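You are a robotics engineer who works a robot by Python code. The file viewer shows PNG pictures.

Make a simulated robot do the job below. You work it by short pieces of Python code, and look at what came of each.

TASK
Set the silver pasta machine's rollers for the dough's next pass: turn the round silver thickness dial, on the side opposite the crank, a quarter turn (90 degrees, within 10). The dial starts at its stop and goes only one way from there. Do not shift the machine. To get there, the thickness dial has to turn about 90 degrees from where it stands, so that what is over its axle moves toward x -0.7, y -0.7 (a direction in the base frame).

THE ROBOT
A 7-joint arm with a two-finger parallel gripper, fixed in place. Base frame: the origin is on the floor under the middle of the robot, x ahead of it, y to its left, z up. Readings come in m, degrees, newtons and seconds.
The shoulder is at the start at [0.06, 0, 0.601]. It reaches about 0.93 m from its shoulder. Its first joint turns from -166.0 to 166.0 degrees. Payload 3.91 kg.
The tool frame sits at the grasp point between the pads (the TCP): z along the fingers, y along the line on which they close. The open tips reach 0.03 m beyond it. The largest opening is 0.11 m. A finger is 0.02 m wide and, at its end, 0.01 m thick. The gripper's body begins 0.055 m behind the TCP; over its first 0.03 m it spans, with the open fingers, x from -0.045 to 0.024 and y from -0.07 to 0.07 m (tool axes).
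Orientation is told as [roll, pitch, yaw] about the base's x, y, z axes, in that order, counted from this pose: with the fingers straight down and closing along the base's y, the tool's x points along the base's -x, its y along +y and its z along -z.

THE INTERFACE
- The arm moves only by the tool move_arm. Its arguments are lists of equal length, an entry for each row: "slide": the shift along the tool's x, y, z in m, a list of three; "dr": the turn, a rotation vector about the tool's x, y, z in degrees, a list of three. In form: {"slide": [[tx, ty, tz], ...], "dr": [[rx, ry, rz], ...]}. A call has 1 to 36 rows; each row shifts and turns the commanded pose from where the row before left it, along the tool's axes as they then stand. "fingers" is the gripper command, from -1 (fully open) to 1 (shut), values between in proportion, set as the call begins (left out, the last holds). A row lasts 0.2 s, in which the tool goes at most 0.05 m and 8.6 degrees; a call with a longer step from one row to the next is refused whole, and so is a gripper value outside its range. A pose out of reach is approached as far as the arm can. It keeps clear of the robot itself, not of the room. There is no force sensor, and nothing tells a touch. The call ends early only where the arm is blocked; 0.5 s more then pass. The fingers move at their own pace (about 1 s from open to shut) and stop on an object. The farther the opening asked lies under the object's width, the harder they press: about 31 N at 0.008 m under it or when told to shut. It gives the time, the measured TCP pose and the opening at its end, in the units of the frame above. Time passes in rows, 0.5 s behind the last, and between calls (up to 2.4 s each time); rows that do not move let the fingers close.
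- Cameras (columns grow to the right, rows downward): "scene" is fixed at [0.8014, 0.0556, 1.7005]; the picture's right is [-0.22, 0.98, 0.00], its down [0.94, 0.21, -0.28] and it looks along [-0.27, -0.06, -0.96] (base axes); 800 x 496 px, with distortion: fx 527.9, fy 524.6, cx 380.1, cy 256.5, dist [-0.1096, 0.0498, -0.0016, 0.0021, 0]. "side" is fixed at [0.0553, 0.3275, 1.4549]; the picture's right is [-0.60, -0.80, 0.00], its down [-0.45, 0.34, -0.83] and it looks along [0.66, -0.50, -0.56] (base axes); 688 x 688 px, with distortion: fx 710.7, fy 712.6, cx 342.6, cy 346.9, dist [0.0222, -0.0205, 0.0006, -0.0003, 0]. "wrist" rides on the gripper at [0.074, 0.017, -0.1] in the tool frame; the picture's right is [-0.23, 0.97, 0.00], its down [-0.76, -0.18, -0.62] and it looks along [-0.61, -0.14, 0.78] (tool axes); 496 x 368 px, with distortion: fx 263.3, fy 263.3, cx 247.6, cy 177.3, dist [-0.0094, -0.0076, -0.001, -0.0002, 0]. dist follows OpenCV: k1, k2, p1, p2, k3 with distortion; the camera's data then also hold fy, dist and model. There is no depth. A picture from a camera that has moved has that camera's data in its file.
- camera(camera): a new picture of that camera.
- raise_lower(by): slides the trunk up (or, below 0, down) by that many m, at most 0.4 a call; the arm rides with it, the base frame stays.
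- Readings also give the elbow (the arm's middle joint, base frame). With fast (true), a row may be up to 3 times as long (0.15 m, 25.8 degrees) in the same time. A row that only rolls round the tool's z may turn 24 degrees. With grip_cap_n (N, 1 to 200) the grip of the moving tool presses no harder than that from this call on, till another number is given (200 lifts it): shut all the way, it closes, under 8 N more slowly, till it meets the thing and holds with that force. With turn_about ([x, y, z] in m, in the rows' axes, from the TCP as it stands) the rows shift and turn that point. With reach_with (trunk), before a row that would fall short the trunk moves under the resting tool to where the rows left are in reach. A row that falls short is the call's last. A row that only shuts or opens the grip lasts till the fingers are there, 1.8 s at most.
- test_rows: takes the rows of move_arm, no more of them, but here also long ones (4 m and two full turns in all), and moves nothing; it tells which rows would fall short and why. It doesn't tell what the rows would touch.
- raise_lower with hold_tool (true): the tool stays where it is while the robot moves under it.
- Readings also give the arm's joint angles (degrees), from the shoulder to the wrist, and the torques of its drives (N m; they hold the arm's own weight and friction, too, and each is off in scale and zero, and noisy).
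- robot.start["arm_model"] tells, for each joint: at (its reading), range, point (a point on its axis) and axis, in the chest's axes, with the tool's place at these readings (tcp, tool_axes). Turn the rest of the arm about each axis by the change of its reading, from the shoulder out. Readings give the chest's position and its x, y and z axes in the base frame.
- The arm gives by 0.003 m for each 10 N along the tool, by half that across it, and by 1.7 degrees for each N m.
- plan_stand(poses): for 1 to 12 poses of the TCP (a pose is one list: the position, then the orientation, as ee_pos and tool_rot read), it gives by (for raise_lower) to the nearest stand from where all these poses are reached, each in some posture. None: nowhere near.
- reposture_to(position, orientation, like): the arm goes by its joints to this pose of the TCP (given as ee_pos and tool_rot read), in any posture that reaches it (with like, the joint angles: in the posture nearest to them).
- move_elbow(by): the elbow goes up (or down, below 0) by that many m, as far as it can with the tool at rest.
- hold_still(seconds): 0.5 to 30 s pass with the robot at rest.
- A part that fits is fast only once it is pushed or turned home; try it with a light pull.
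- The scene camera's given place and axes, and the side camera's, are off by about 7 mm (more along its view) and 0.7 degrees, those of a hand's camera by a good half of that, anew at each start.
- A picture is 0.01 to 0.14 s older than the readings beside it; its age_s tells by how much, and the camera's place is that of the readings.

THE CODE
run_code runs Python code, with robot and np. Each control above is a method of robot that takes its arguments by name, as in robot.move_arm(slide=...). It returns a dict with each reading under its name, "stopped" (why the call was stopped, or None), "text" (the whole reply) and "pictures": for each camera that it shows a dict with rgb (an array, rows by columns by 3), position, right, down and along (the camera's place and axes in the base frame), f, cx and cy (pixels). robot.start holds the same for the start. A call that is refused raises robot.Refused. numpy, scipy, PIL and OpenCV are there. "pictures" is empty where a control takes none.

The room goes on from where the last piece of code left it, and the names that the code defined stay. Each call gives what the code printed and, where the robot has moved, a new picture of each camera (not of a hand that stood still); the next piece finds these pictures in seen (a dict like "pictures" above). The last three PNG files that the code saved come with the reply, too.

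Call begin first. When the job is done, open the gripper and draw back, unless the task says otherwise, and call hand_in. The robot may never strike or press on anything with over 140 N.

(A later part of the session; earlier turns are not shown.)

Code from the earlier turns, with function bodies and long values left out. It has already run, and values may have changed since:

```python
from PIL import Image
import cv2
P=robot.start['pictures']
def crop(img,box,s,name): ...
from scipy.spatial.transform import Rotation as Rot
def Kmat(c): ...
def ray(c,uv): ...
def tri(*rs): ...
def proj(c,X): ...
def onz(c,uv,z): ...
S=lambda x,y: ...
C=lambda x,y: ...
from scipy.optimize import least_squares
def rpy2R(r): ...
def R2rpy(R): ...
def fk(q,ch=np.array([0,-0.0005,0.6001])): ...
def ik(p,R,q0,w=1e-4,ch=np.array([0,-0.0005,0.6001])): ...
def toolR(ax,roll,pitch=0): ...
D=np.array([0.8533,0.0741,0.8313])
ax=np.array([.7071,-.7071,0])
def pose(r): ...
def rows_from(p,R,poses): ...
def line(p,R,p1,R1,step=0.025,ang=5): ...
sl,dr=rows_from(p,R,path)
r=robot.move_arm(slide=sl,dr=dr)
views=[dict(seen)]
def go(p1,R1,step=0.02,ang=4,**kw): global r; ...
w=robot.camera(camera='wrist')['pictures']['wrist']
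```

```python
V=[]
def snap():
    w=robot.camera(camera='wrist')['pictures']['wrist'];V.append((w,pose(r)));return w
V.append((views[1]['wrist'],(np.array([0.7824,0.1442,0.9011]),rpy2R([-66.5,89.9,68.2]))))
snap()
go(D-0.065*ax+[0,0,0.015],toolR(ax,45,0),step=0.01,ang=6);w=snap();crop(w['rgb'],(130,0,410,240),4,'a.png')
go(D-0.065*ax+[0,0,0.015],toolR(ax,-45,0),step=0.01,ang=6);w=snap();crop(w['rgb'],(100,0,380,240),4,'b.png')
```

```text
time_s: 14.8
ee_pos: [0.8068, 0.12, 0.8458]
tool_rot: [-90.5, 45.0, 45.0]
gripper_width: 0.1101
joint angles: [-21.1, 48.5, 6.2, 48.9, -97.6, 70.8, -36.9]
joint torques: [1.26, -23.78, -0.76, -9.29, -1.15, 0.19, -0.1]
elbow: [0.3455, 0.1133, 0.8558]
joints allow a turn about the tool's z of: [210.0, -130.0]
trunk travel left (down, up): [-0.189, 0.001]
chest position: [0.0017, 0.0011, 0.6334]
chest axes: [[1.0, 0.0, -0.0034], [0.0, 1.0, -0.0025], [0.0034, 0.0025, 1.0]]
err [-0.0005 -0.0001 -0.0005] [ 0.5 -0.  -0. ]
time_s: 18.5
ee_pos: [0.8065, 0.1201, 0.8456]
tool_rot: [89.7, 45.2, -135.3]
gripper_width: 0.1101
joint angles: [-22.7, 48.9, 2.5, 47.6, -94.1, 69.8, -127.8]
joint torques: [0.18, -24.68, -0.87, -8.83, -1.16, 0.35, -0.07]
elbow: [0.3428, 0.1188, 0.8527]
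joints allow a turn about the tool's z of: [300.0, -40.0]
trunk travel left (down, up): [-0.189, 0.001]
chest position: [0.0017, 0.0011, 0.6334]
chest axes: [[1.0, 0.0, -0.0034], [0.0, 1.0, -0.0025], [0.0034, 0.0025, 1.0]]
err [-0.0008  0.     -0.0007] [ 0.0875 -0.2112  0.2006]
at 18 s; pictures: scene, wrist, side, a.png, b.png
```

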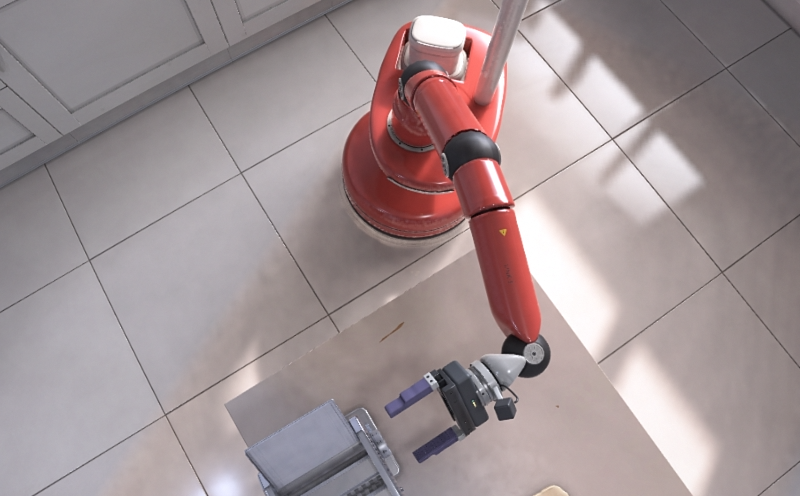

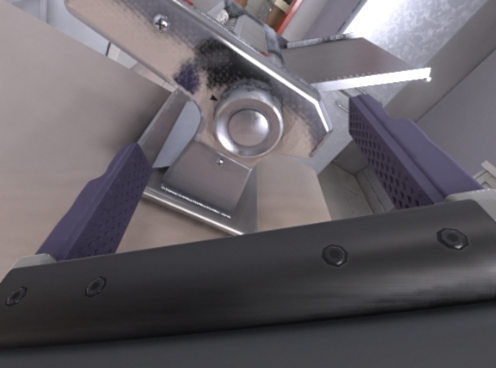

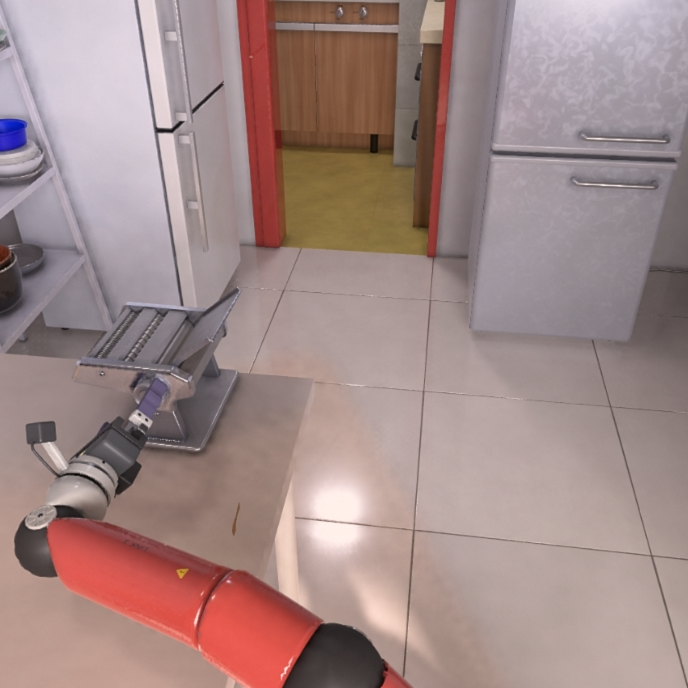

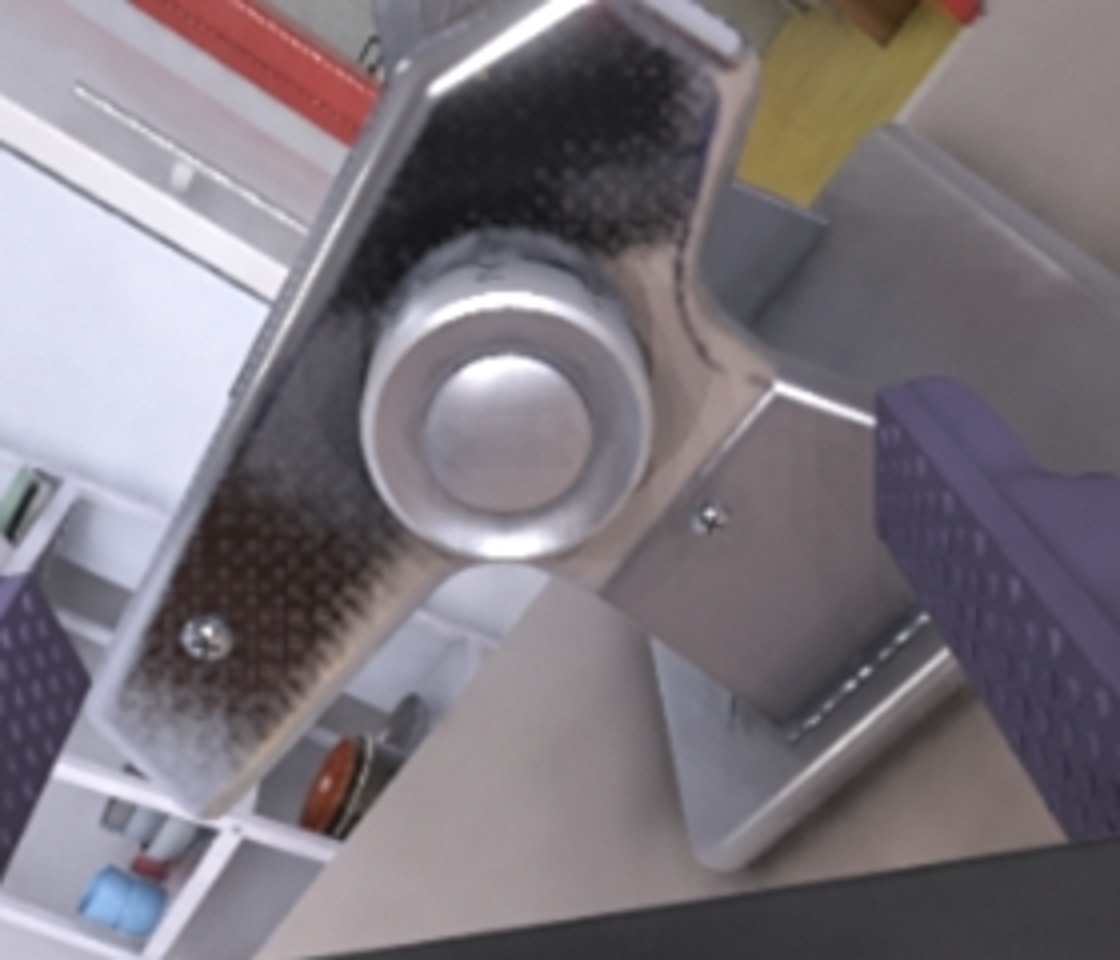

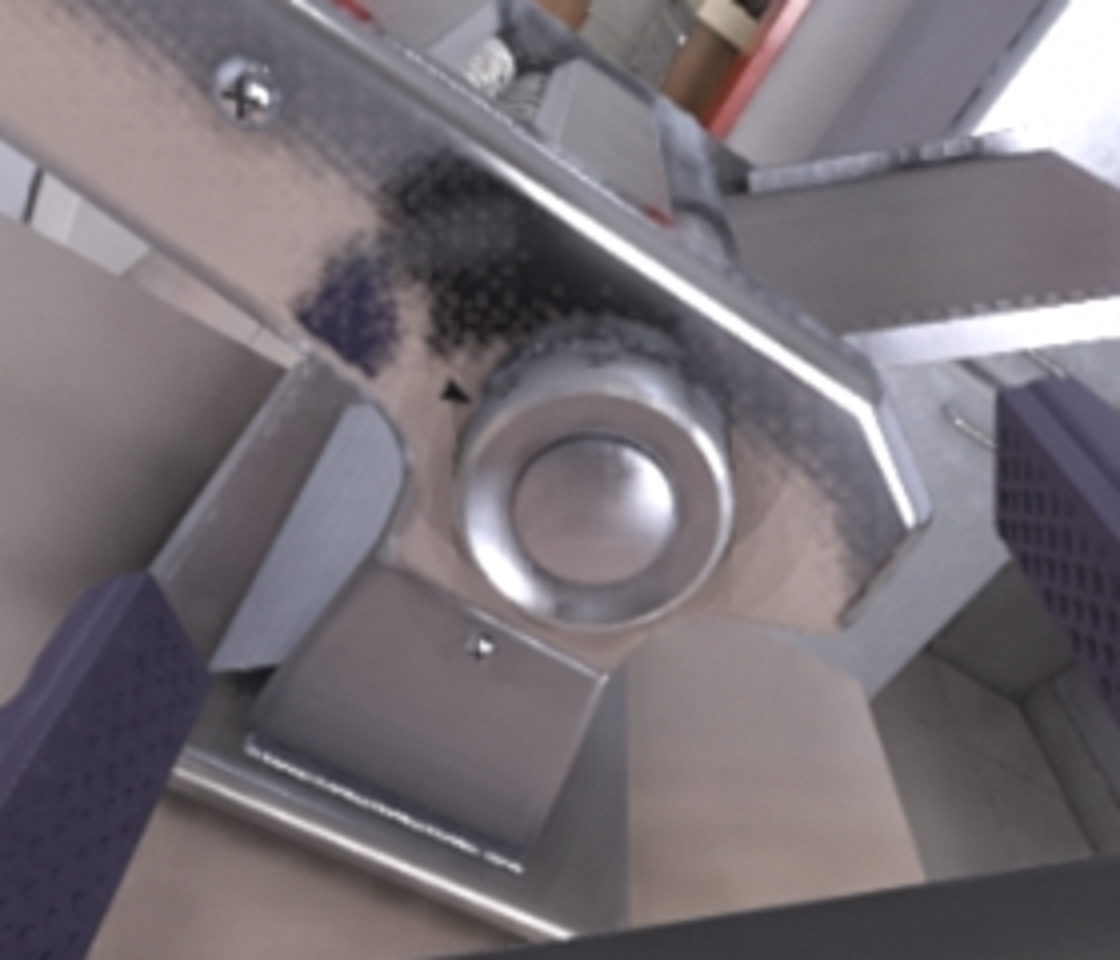

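```python
org=[(130,60),(120,0),(130,0),(100,0)]
obs={'cap':[(556,392),(559,476),(509,434),(595,510)],'s1':[(217,333),(132,405),(206,638),(247,95)],'s2':[(587,500),(600,633),(709,518),(482,646)],
'ptr':[(436,381),(409,472),None,(455,394)],'ltr':[(683,457),(722,583),(776,383),(606,678)],'lbr':[(746,612),(790,782),None,(522,868)],'lbl':[(505,640),(508,820),(790,740),(247,745)]}
O={k:[None if u is None else (org[i][0]+u[0]/4-.5,org[i][1]+u[1]/4-.5) for i,u in enumerate(v)] for k,v in obs.items()}
X0={}
for k,v in O.items():
    X0[k],e=tri(*[ray(V[i][0],u) for i,u in enumerate(v) if u]);print(k,X0[k],e)
def corr(c,x):
    R=np.array([c['right'],c['down'],c['along']]).T
    R2=R@Rot.from_rotvec(x[3:6]).as_matrix()
    d=dict(c);d['position']=c['position']+R@x[:3];d['right'],d['down'],d['along']=R2.T;return d
ks=list(O)
def f(x):
    res=[x[:3]/0.004*0.7,x[3:6]/np.radians(0.4)*0.7]
    for j,k in enumerate(ks):
        for i,u in enumerate(O[k]):
            if u: res.append(proj(corr(V[i][0],x),x[6+3*j:9+3*j])[0]-u)
    return np.concatenate(res)
s=least_squares(f,np.r_[np.zeros(6),np.concatenate([X0[k] for k in ks])],x_scale=0.001)
cx_=s.x[:6];print(cx_[:3],np.degrees(cx_[3:]),np.sqrt(np.mean(s.fun[6:]**2)))
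X={k:s.x[6+3*j:9+3*j] for j,k in enumerate(ks)}
side=np.array([-.7071,-.7071,0])
for k in ks: print(k,X[k],'ax,side,up',np.array([(X[k]-D)@ax,(X[k]-D)@side,X[k][2]-D[2]]))
w,(p,R)=V[3]
tips=[p+R@np.array([a,b,0.03]) for b in(-.055,.055) for a in (.01,-.01)]
print(proj(w,tips),proj(corr(w,cx_),tips))
```

```text
cap [0.8468 0.0738 0.8391] [0.0009, 0.0007, 0.0029, 0.0023]
s1 [0.9091 0.1165 0.8636] [0.0007, 0.0008, 0.0031, 0.0026]
s2 [0.8562 0.0636 0.7947] [0.0006, 0.0008, 0.0031, 0.002]
ptr [0.878  0.0834 0.8375] [0.001, 0.0005, 0.0016]
ltr [0.8388 0.044  0.8008] [0.0011, 0.0011, 0.0031, 0.0027]
lbr [0.8283 0.0398 0.7441] [0.0013, 0.0003, 0.0013]
lbl [0.8782 0.0866 0.7461] [0.0016, 0.0012, 0.0025, 0.0025]
[ 0.0036 -0.0004 -0.0009] [ 0.2069  0.1406 -0.0139] 0.5216624152458458
cap [0.8462 0.0691 0.8381] ax,side,up [-0.0015  0.0085  0.0068]
s1 [0.911  0.1121 0.8627] ax,side,up [ 0.014  -0.0677  0.0314]
s2 [0.856  0.0584 0.793 ] ax,side,up [ 0.013   0.0092 -0.0383]
ptr [0.8769 0.0794 0.8381] ax,side,up [ 0.0129 -0.0204  0.0068]
ltr [0.8377 0.0391 0.7996] ax,side,up [ 0.0137  0.0358 -0.0317]
lbr [0.8268 0.0348 0.7433] ax,side,up [ 0.0091  0.0465 -0.088 ]
lbl [0.8784 0.0817 0.7432] ax,side,up [ 0.0123 -0.0231 -0.0881]
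[[152.5541 142.1494]
 [167.0028 169.5125]
 [350.7992  99.752 ]
 [350.4915 133.46  ]] [[146.2125 143.9684]
 [160.9732 171.1212]
 [342.3689 102.1467]
 [342.7146 135.4712]]
at 18 s; pictures: none, as the robot has not moved
```

```python
W=[corr(v[0],cx_) for v in V]
def hdir(c,a,b):
    n=np.cross(ray(c,a)[1],ray(c,b)[1]);d=np.cross(n,[0,0,1]);return np.degrees(np.arctan(d[1]/d[0]))
T=lambda i,x,y:(org[i][0]+x/4-.5,org[i][1]+y/4-.5)
print('base front',hdir(W[0],T(0,415,688),T(0,845,633)),hdir(W[1],T(1,410,870),T(1,900,808)),hdir(W[3],T(3,180,772),T(3,565,935)),hdir(W[2],T(2,740,845),T(2,945,655)))
print('plate top',hdir(W[0],T(0,150,278),T(0,680,186)),hdir(W[1],T(1,180,305),T(1,715,203)),hdir(W[3],T(3,480,152),T(3,860,408)))
print('roller dir',hdir(W[0],T(0,497,175),T(0,500,20)),hdir(W[0],T(0,220,235),T(0,305,55)),'base sides',hdir(W[1],T(1,370,850),T(1,423,550)),hdir(W[1],T(1,938,770),T(1,803,450)))
up=np.array([0,0,1.])
def rect(c,cen,half=0.035,n=420):
    g=np.linspace(-half,half,n);a,b=np.meshgrid(g,g)
    uv=proj(c,cen+a.reshape(-1,1)*side-b.reshape(-1,1)*up).reshape(n,n,2).astype(np.float32)
    return cv2.remap(c['rgb'],uv[...,0],uv[...,1],cv2.INTER_CUBIC)
ims=[]
for c in W:
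    im=rect(c,X['cap']).copy()
    for rr in (0.0115,0.021): cv2.circle(im,(210,210),int(rr*6000),(0,255,0),1)
    ims.append(im)
Image.fromarray(np.vstack([np.hstack(ims[:2]),np.hstack(ims[2:])])).save('a.png')
```

```text
base front 42.86030657167168 42.71304585258399 43.43978429792191 45.92434747590179
plate top 39.090906492054685 34.692767000247336 42.37059676796238
roller dir -46.66120551283702 -46.62869032595912 base sides -46.10598104667149 -46.51249315643464
at 18 s; pictures: a.png
```

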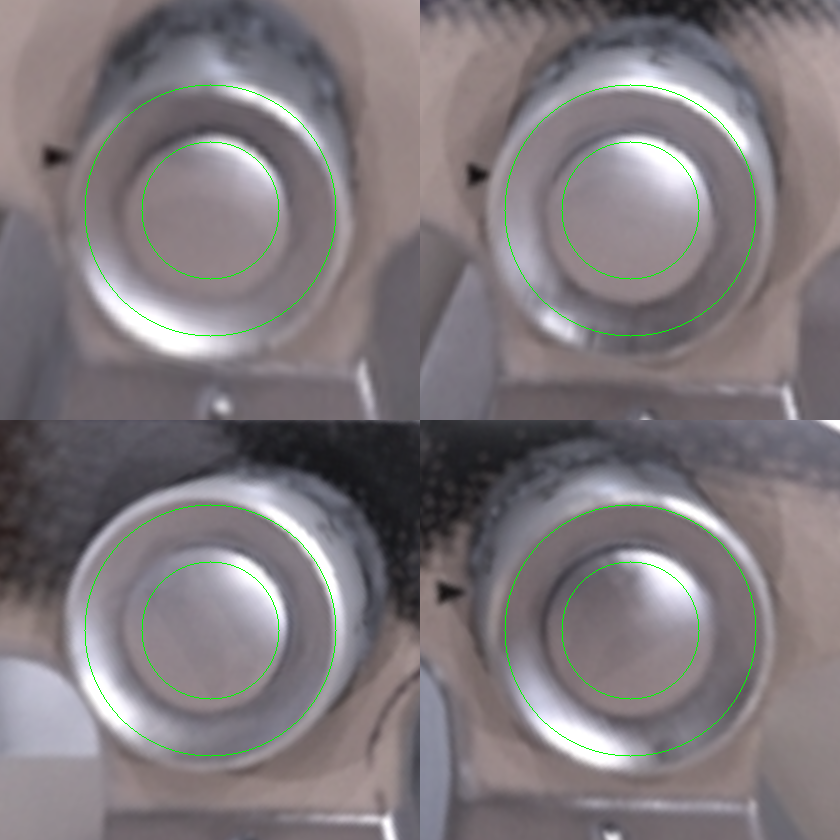

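```python
hd=np.radians(-46.3);ax=np.array([np.cos(hd),np.sin(hd),0]);side=np.cross(ax,up)
Cc=X['cap'].copy();Cc[2]=0.8378
print(side)
pV=Cc-0.04*ax+0.035*up;RV=toolR(ax,0,35)
go(pV,RV,step=0.008,ang=4)
ref=corr(snap(),cx_)
u=proj(ref,Cc+0.007*ax+0.012*up)[0]
crop(ref['rgb'],(int(u[0])-60,int(u[1])-55,int(u[0])+60,int(u[1])+55),8,'a.png')
```

```text
[-0.723  -0.6909  0.    ]
NOT MOVED would fall short: row 7, 8, 11, 13 (row 7: the arm is stretched; short by 0.003 m and 3.0 degrees; no clear posture reaches the last pose from here; it does with the tool turned by [-7.0, -23.0, 17.0] degrees about the base axes; with reach_with the robot looks for a place from which the rows are in reach)
at 18 s; pictures: scene, wrist, side, a.png
```

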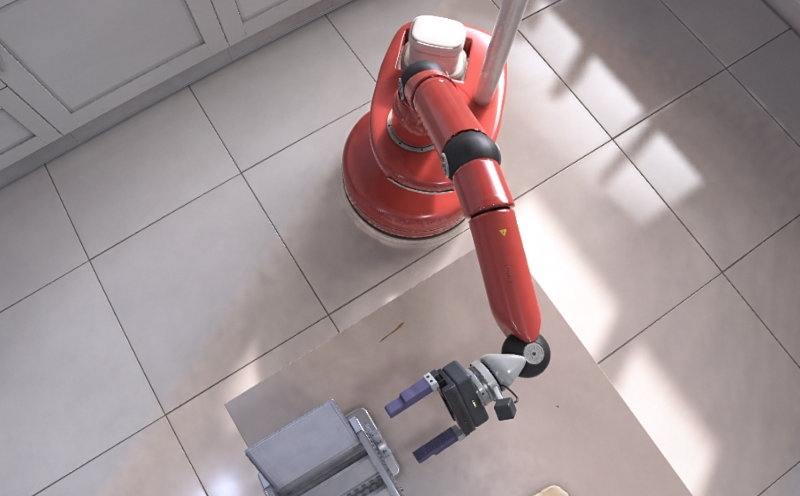

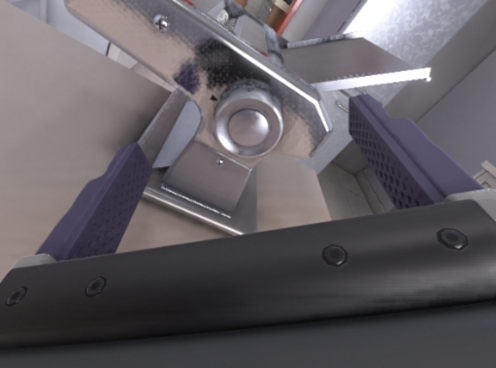

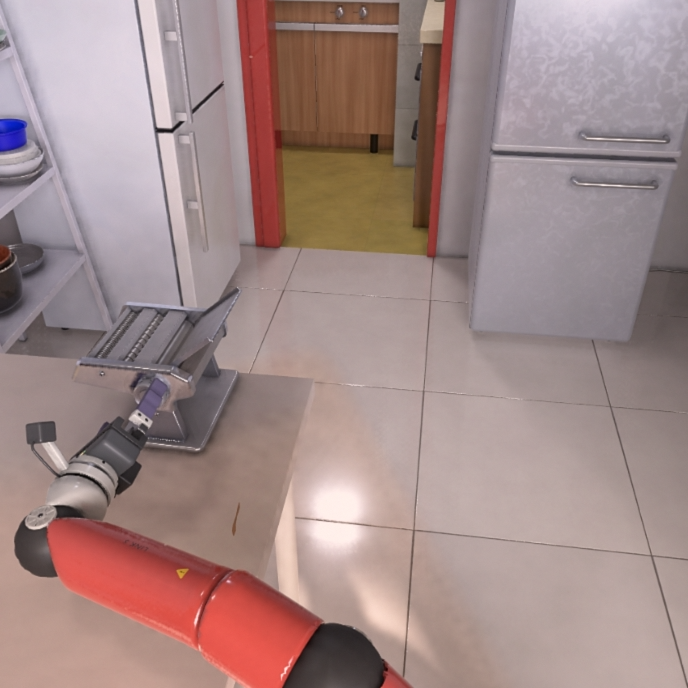

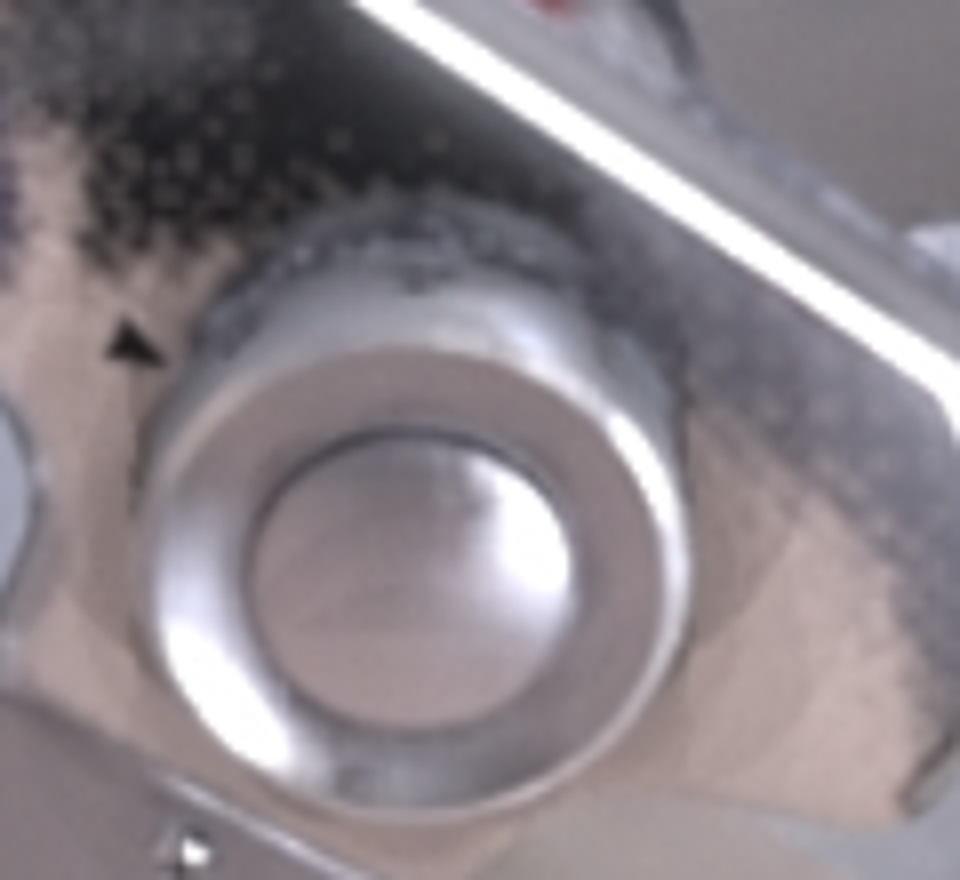

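```python
V.pop()
def test(*ps):
    p,R=pose(r);L=[]
    a,b=p,R
    for p1,R1 in ps: L+=line(a,b,p1,R1,0.02,7);a,b=p1,R1
    sl,dr=rows_from(p,R,L);return robot.test_rows(slide=sl,dr=dr)['text']
G=Cc-0.0185*ax
print(test((G,toolR(ax,-45)),(G,toolR(ax,45))))
for pit in (10,15,20):
    print(pit,test((Cc-0.045*ax+0.03*up,toolR(ax,0,pit))))
```

```text
every row is in reach
10 every row is in reach
15 every row is in reach
20 would fall short: row 6, 7 (row 6: the arm is stretched; short by 0.004 m and 7.0 degrees; no clear posture reaches the last pose from here; it does with the tool turned by [7.0, -7.0, 28.0] degrees about the base axes; with reach_with the robot looks for a place from which the rows are in reach)
at 18 s; pictures: scene, wrist, side
```

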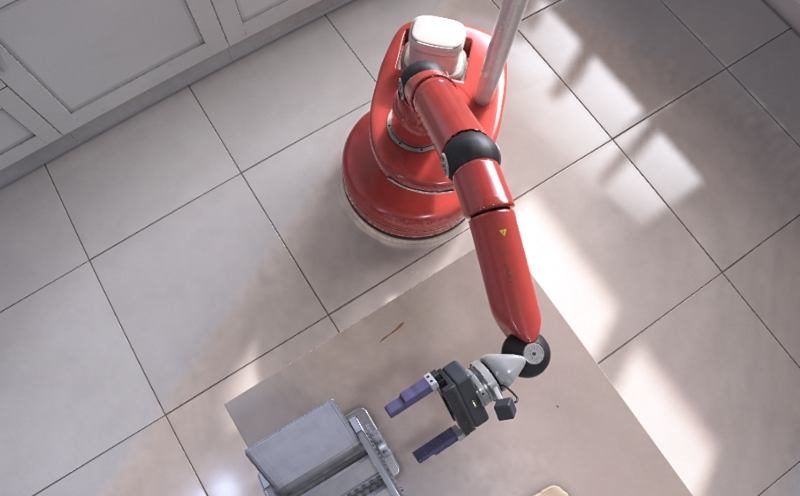

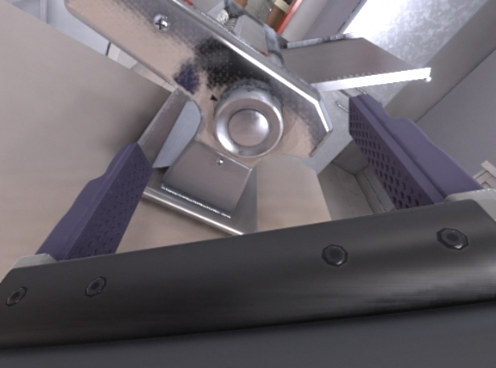

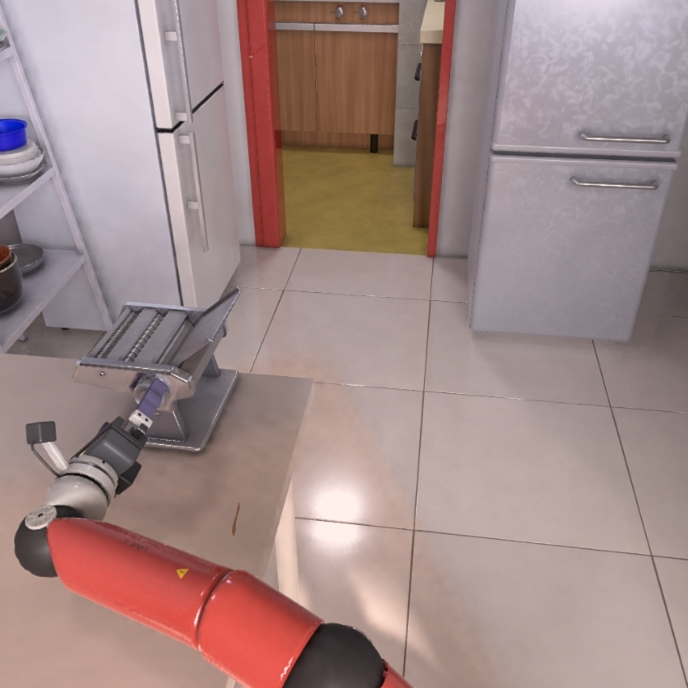

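```python
def viewpose(roll,off=0.045,back=0.045):
    Rr=toolR(ax,roll);return Cc-back*ax+off*Rr[:,0],Rr
def unwrap(c,a0=-130,a1=130,rad=0.0237,ppd=4,cen=None):
    cen=Cc if cen is None else cen
    A=np.radians(np.arange(a0,a1,1/ppd));Z=np.linspace(0.018,-0.002,200)
    a,z=np.meshgrid(A,Z);a=a.reshape(-1,1);z=z.reshape(-1,1)
    uv=proj(c,cen+z*ax+rad*(np.cos(a)*up+np.sin(a)*side)).reshape(200,len(A),2).astype(np.float32)
    im=cv2.remap(c['rgb'],uv[...,0],uv[...,1],cv2.INTER_CUBIC).copy()
    for t in range(int(np.ceil(a0/10))*10,a1,10):
        x=int((t-a0)*ppd);cv2.line(im,(x,192),(x,200),(0,255,0),1)
        if t%30==0: cv2.putText(im,str(t),(x-10,188),0,0.4,(0,255,0),1)
    return im
REF={}
go(*viewpose(0),step=0.008,ang=6,fingers=-0.27);REF[0]=corr(snap(),cx_)
go(*viewpose(-45),step=0.008,ang=6);REF[-45]=corr(snap(),cx_)
Image.fromarray(np.vstack([unwrap(REF[0]),unwrap(REF[-45]),unwrap(W[0]),unwrap(W[2])])).save('a.png')
def dcrop(c,name,s=8):
    u=proj(c,Cc+0.007*ax)[0];crop(c['rgb'],(int(u[0])-60,int(u[1])-60,int(u[0])+60,int(u[1])+50),s,name)
dcrop(REF[0],'b.png');dcrop(REF[-45],'c.png')
```

```text
time_s: 20.5
ee_pos: [0.8161, 0.1022, 0.8834]
tool_rot: [-146.3, 89.8, -12.4]
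gripper_width: 0.0698
joint angles: [-20.3, 50.8, 5.5, 38.2, -94.1, 69.9, -90.8]
joint torques: [0.89, -24.92, -0.8, -8.84, -1.11, 0.09, -0.07]
elbow: [0.3525, 0.1138, 0.8404]
joints allow a turn about the tool's z of: [260.0, -80.0]
trunk travel left (down, up): [-0.189, 0.001]
chest position: [0.0025, 0.0006, 0.6342]
chest axes: [[1.0, 0.0, -0.0035], [0.0, 1.0, -0.0024], [0.0035, 0.0024, 1.0]]
err [0.001  0.0006 0.0006] [0.2    0.1662 0.1113]
NOT MOVED would fall short: row 7 (row 7: the arm is stretched; short by 0.004 m and 3.0 degrees; no clear posture reaches the last pose from here; it does with the tool turned by [0.0, 0.0, 30.0] degrees about the base axes; with reach_with the robot looks for a place from which the rows are in reach)
at 20 s; pictures: scene, wrist, side, a.png, b.png, c.png
```

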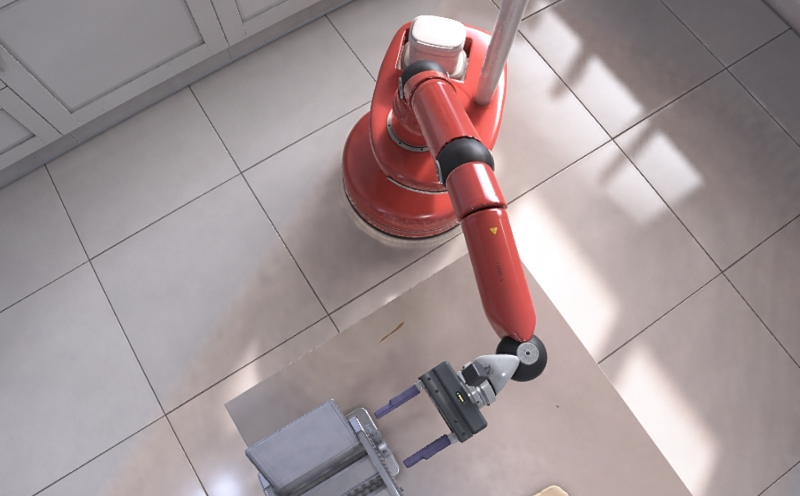

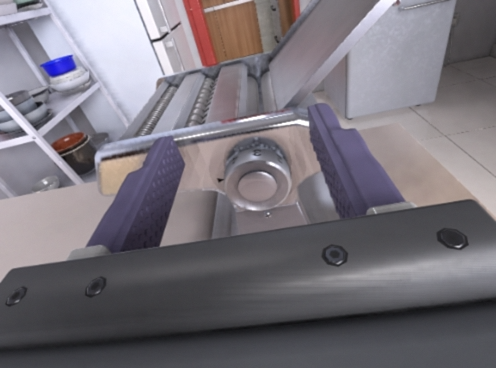

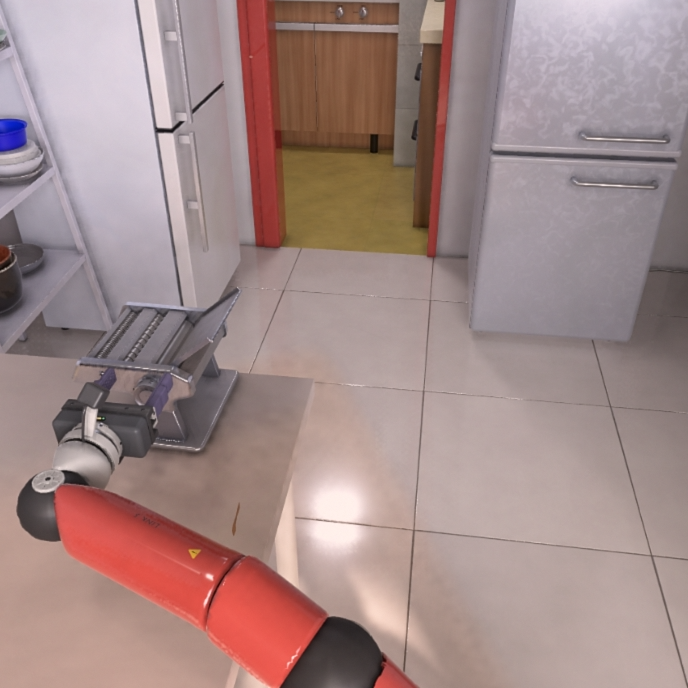

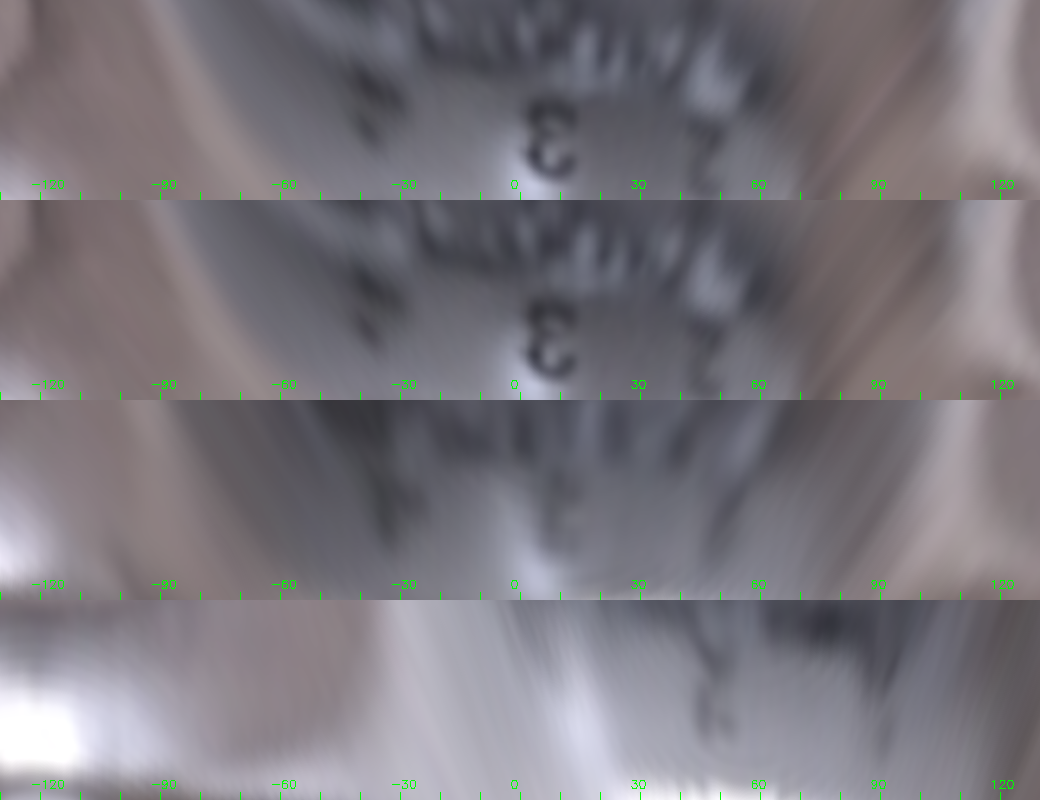

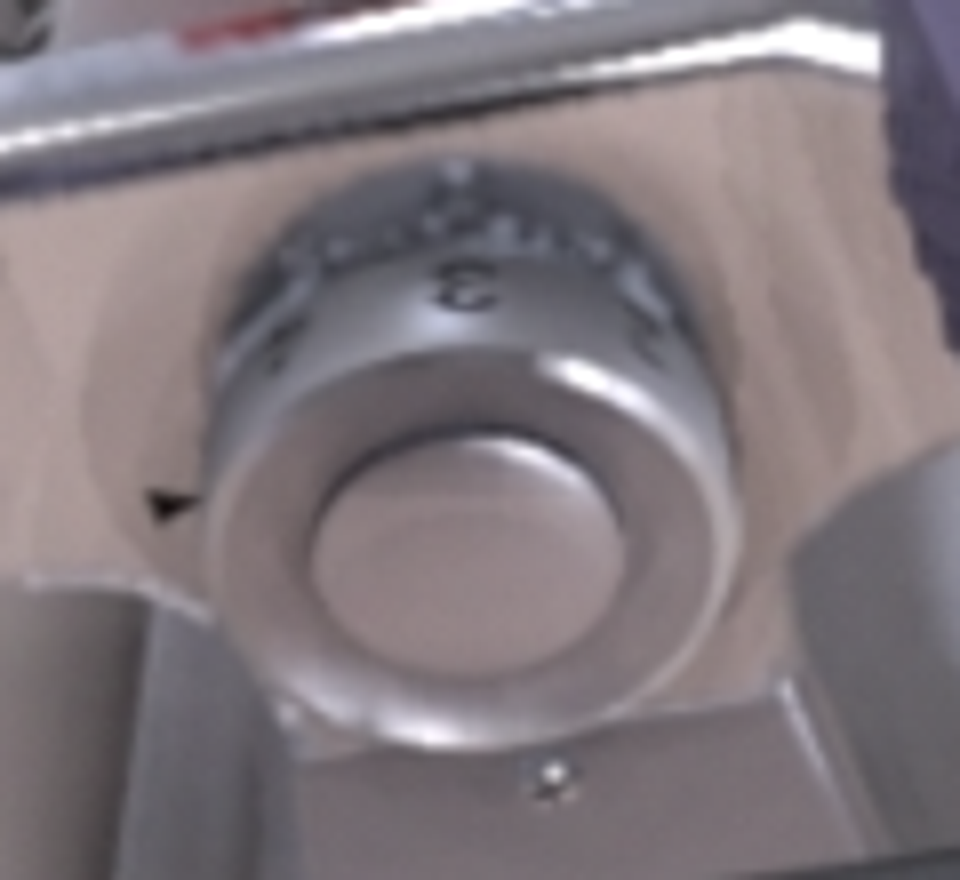

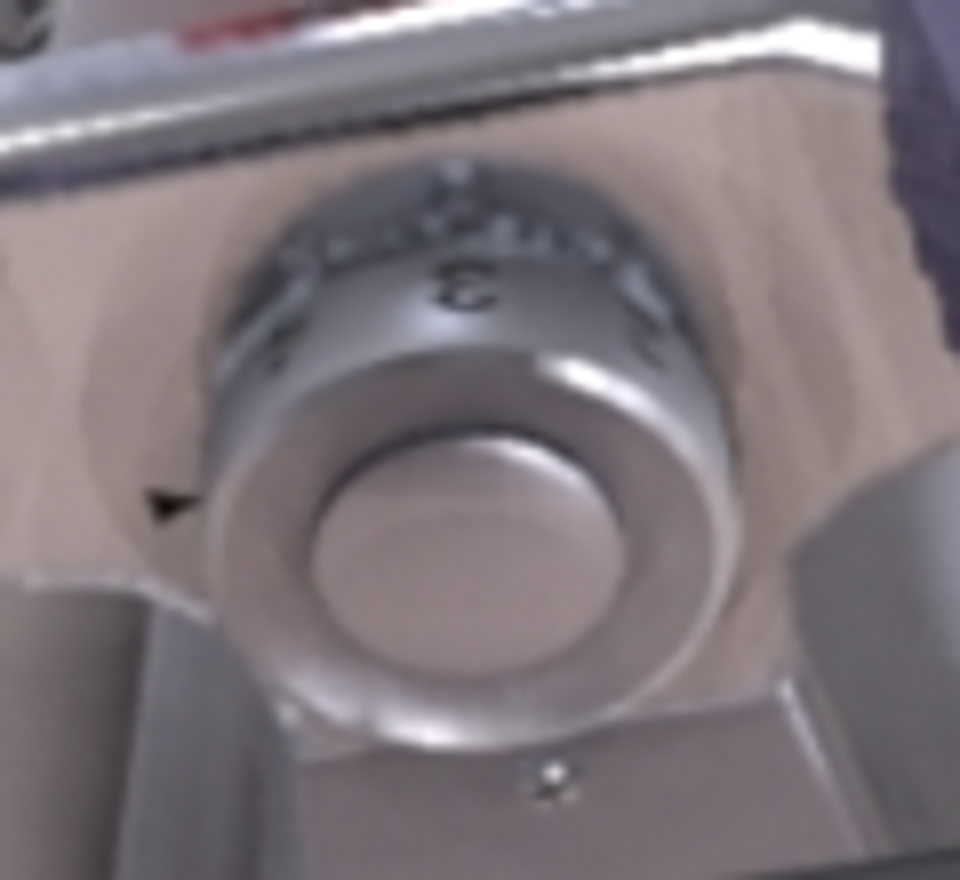

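```python
V.pop();del REF[-45]
go(Cc-0.045*ax,toolR(ax,-45),step=0.006,ang=6)
w=corr(snap(),cx_)
p,R=pose(r);g=r['gripper_width']
im=cv2.resize(w['rgb'][60:260,130:380],None,fx=4,fy=4,interpolation=cv2.INTER_CUBIC)
def mark(im,c,Xs,col,o=(130,60),s=4,rad=2):
    for u in proj(c,Xs): cv2.circle(im,(int(round((u[0]-o[0]+.5)*s-.5)),int(round((u[1]-o[1]+.5)*s-.5))),rad,col,-1)
def circ(cen,rad,n=36): return [cen+rad*(np.cos(a)*up+np.sin(a)*side) for a in np.arange(n)*2*np.pi/n]
mark(im,w,[p+R@np.array([a,b,0.03]) for b in(-g/2,g/2) for a in (.01,-.01)],(255,0,0),rad=3)
mark(im,w,circ(Cc,0.0138),(0,255,0));mark(im,w,circ(Cc+0.002*ax,0.0237),(0,255,0))
mark(im,w,[X['s1'],X['s2'],X['ptr'],X['ltr']],(255,255,0))
Image.fromarray(im).save('a.png')
```

```text
time_s: 22.5
ee_pos: [0.8144, 0.1018, 0.8379]
tool_rot: [89.8, 44.5, -136.7]
gripper_width: 0.0698
joint angles: [-21.1, 50.0, 2.5, 47.1, -94.5, 69.7, -127.7]
joint torques: [1.08, -24.5, -0.3, -9.11, -0.99, 0.15, -0.01]
elbow: [0.3537, 0.1132, 0.8449]
joints allow a turn about the tool's z of: [300.0, -40.0]
trunk travel left (down, up): [-0.189, 0.001]
chest position: [0.0025, 0.0006, 0.6342]
chest axes: [[1.0, 0.0, -0.0034], [0.0, 1.0, -0.0024], [0.0034, 0.0024, 1.0]]
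err [-0.0007  0.0002  0.0001] [-0.0816 -0.2849 -0.4995]
at 22 s; pictures: scene, wrist, side, a.png
```

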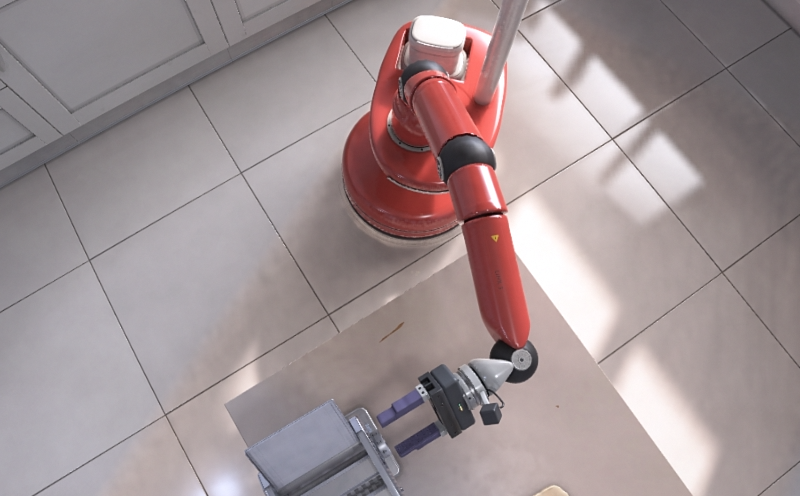

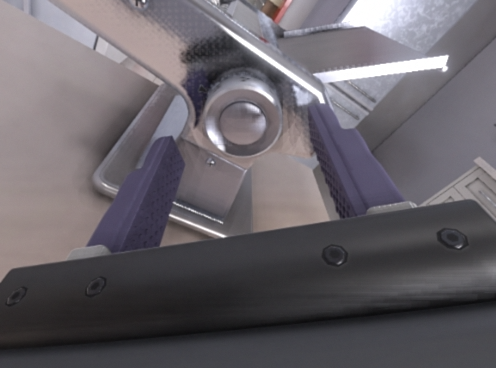

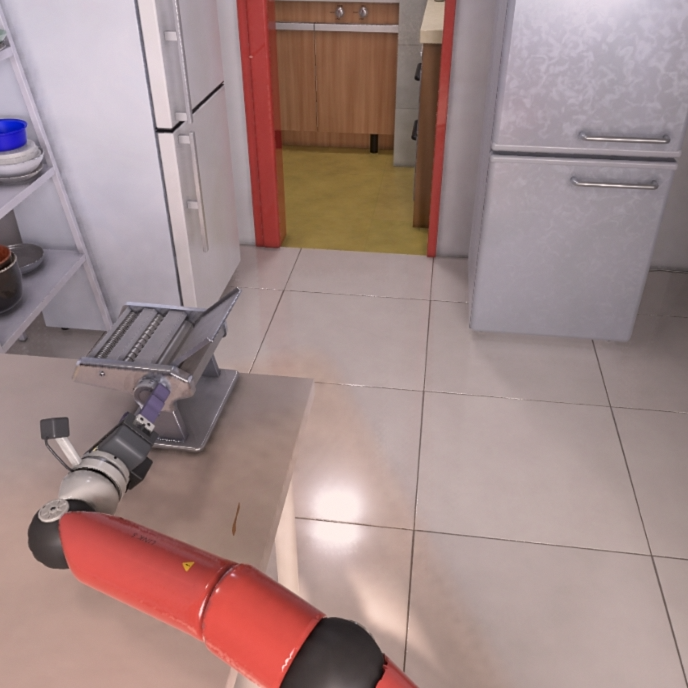

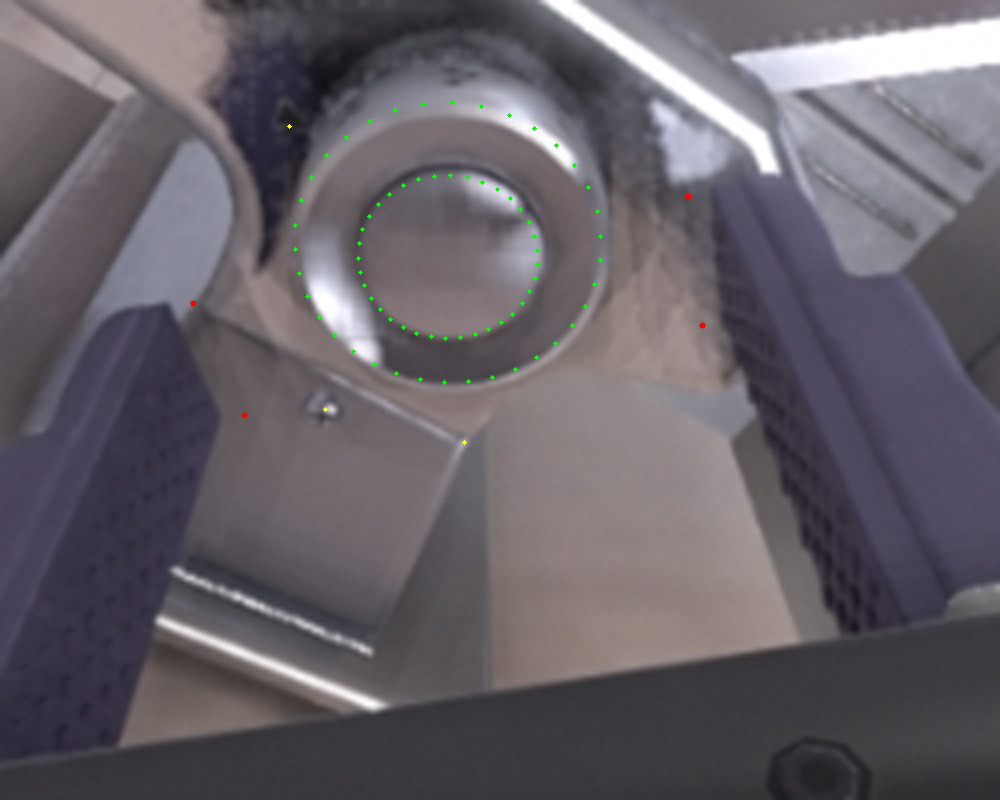

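```python
def overlay(name='a.png'):
    w=corr(snap(),cx_);p,R=pose(r);g=r['gripper_width']
    im=cv2.resize(w['rgb'][60:260,130:380],None,fx=4,fy=4,interpolation=cv2.INTER_CUBIC)
    mark(im,w,[p+R@np.array([a,b,0.03]) for b in(-g/2,g/2) for a in (.01,-.01)],(255,0,0),rad=3)
    mark(im,w,circ(Cc,0.0138,18),(0,255,0));mark(im,w,circ(Cc+0.002*ax,0.0242,18),(0,255,0))
    mark(im,w,[X['s1'],X['s2'],X['ptr'],X['ltr']],(255,255,0))
    Image.fromarray(im).save(name)
    print('dial centre in tool axes',R.T@(Cc-p));return w
go(G,toolR(ax,-45),step=0.003,ang=6)
wpre=overlay()
crop(robot.camera(camera='scene')['pictures']['scene']['rgb'],(335,390,445,480),9,'b.png')
```

```text
time_s: 25.0
ee_pos: [0.8326, 0.0868, 0.8372]
tool_rot: [90.5, 45.2, -136.0]
gripper_width: 0.0699
joint angles: [-19.4, 52.9, 2.3, 41.8, -94.0, 67.4, -129.4]
joint torques: [5.37, -23.88, -2.85, -9.99, -1.21, 0.23, -0.12]
elbow: [0.3633, 0.108, 0.8296]
joints allow a turn about the tool's z of: [300.0, -40.0]
trunk travel left (down, up): [-0.189, 0.001]
chest position: [0.0015, 0.0018, 0.6343]
chest axes: [[1.0, 0.0007, -0.0029], [-0.0007, 1.0, -0.0032], [0.0029, 0.0032, 1.0]]
err [-0.0009  0.0043 -0.0006] [-0.2875  0.2109  0.2009]
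dial centre in tool axes [-0.0013  0.002   0.0222]
at 25 s; pictures: scene, wrist, side, a.png, b.png
```

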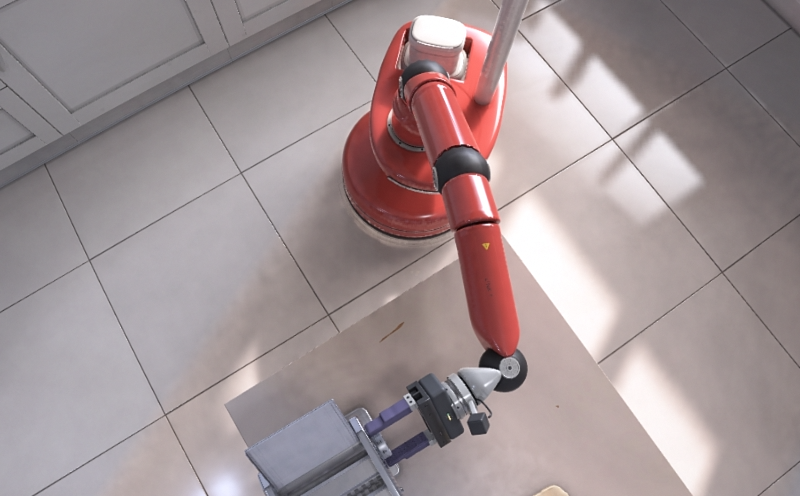

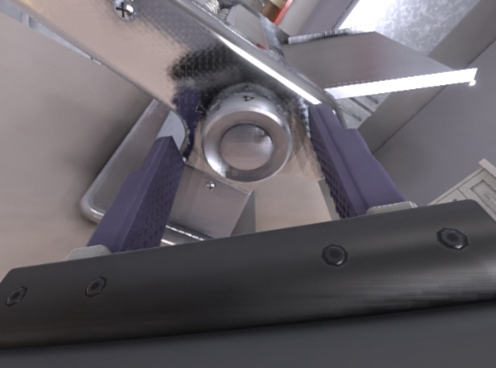

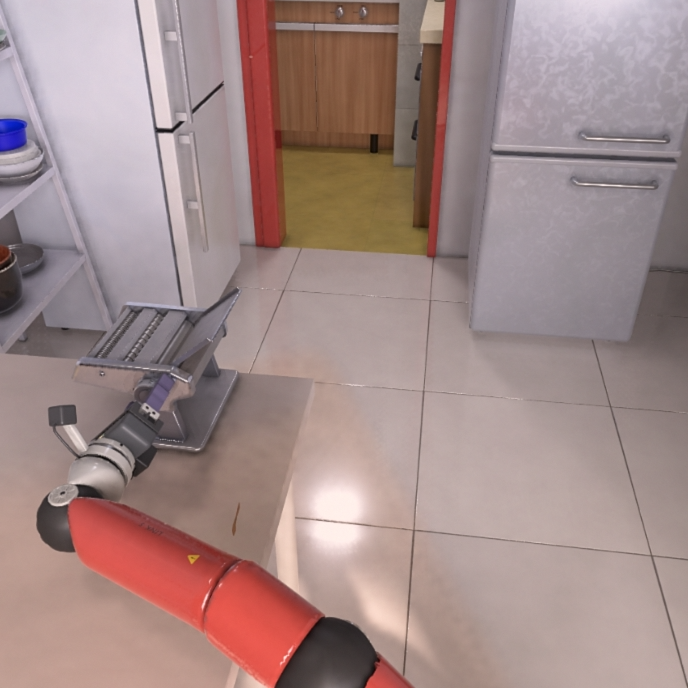

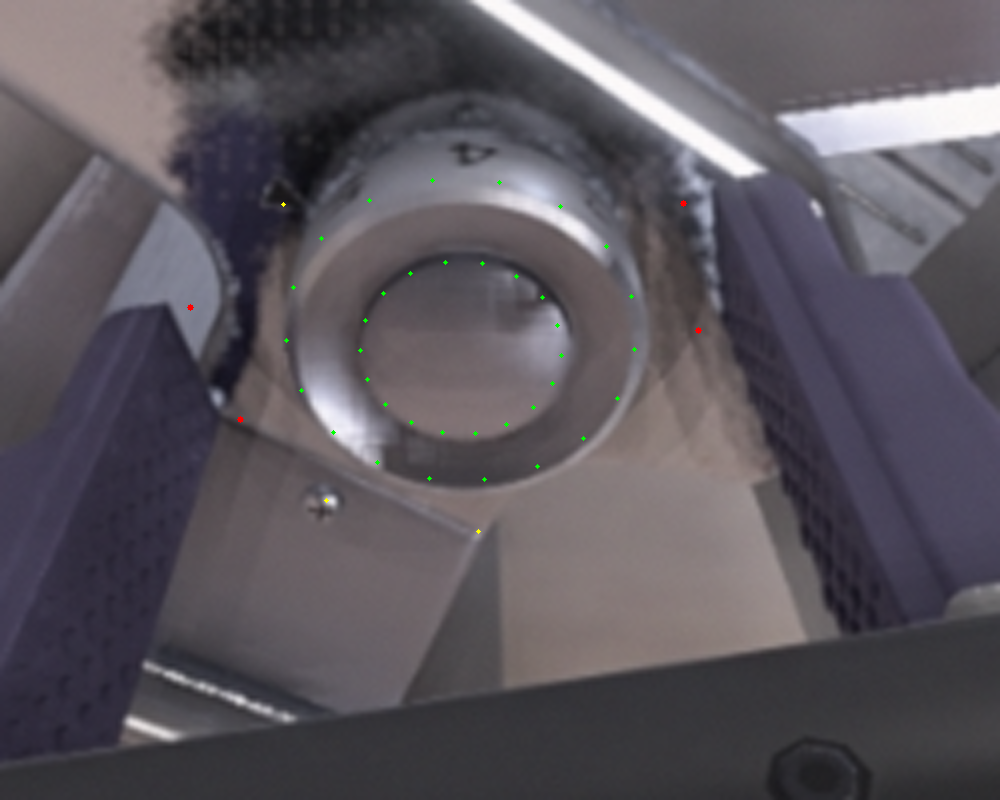

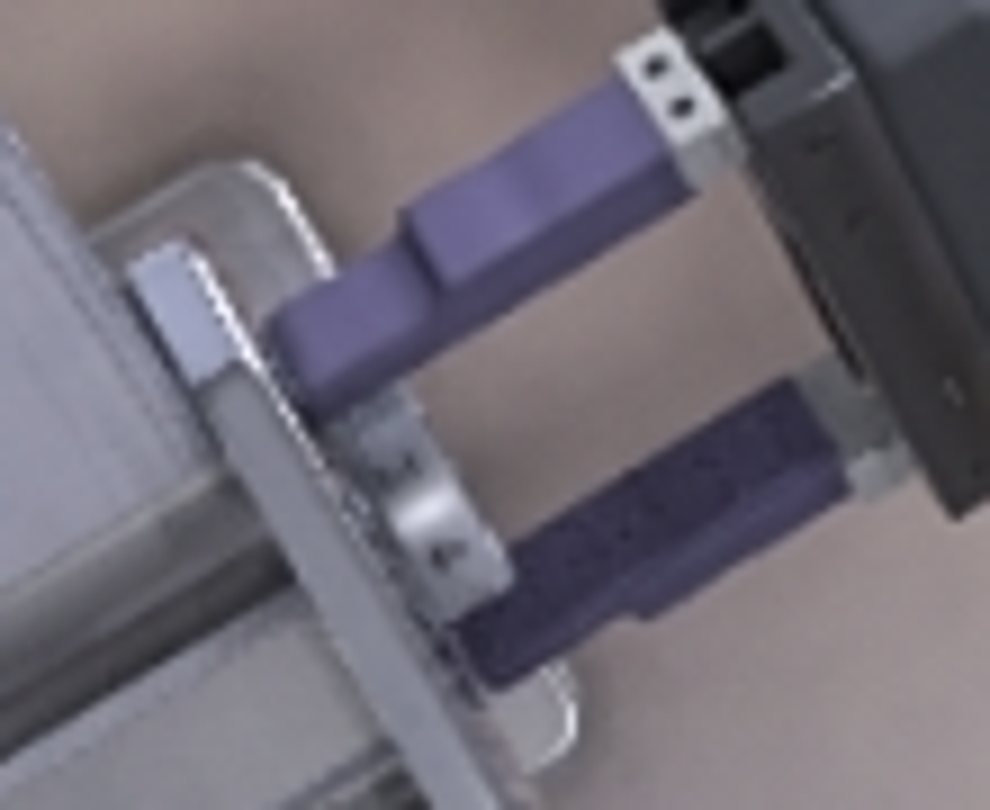

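```python
r=robot.move_arm(slide=[[0,0,-0.003],[0,0,-0.003]],dr=[[0,0,0]]*2);print(r['text'])
wpre=overlay()
sc=robot.camera(camera='scene')['pictures']['scene']
crop(sc['rgb'],(335,390,445,480),9,'b.png')
def shift(a,b,box):
    A=cv2.cvtColor(a,cv2.COLOR_RGB2GRAY).astype(np.float32)[box[1]:box[3],box[0]:box[2]];B=cv2.cvtColor(b,cv2.COLOR_RGB2GRAY).astype(np.float32)[box[1]:box[3],box[0]:box[2]]
    M=np.eye(2,3,dtype=np.float32);c,M=cv2.findTransformECC(A,B,M,cv2.MOTION_EUCLIDEAN);return round(c,3),M[:,2],np.degrees(M[1,0])
print(shift(P['scene']['rgb'],sc['rgb'],(240,395,350,495)),shift(P['side']['rgb'],robot.camera(camera='side')['pictures']['side']['rgb'],(90,285,245,360)))
```

```text
time_s: 25.9
ee_pos: [0.8296, 0.0855, 0.8383]
tool_rot: [89.9, 45.3, -136.5]
gripper_width: 0.0699
joint angles: [-19.6, 52.3, 2.2, 42.9, -93.9, 67.5, -128.9]
joint torques: [0.92, -24.3, -0.56, -9.24, -0.95, 0.12, -0.07]
elbow: [0.3629, 0.1096, 0.8367]
joints allow a turn about the tool's z of: [300.0, -40.0]
trunk travel left (down, up): [-0.189, 0.001]
chest position: [0.0023, 0.0021, 0.6341]
chest axes: [[1.0, -0.0008, -0.0035], [0.0008, 1.0, -0.0023], [0.0035, 0.0023, 1.0]]
dial centre in tool axes [ 0.0002 -0.0009  0.0234]
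(0.956, array([-0.2174,  0.3706], dtype=float32), np.float32(-0.28485698)) (0.992, array([ 0.023 , -0.1007], dtype=float32), np.float32(0.02319668))
at 26 s; pictures: scene, wrist, side, a.png, b.png
```

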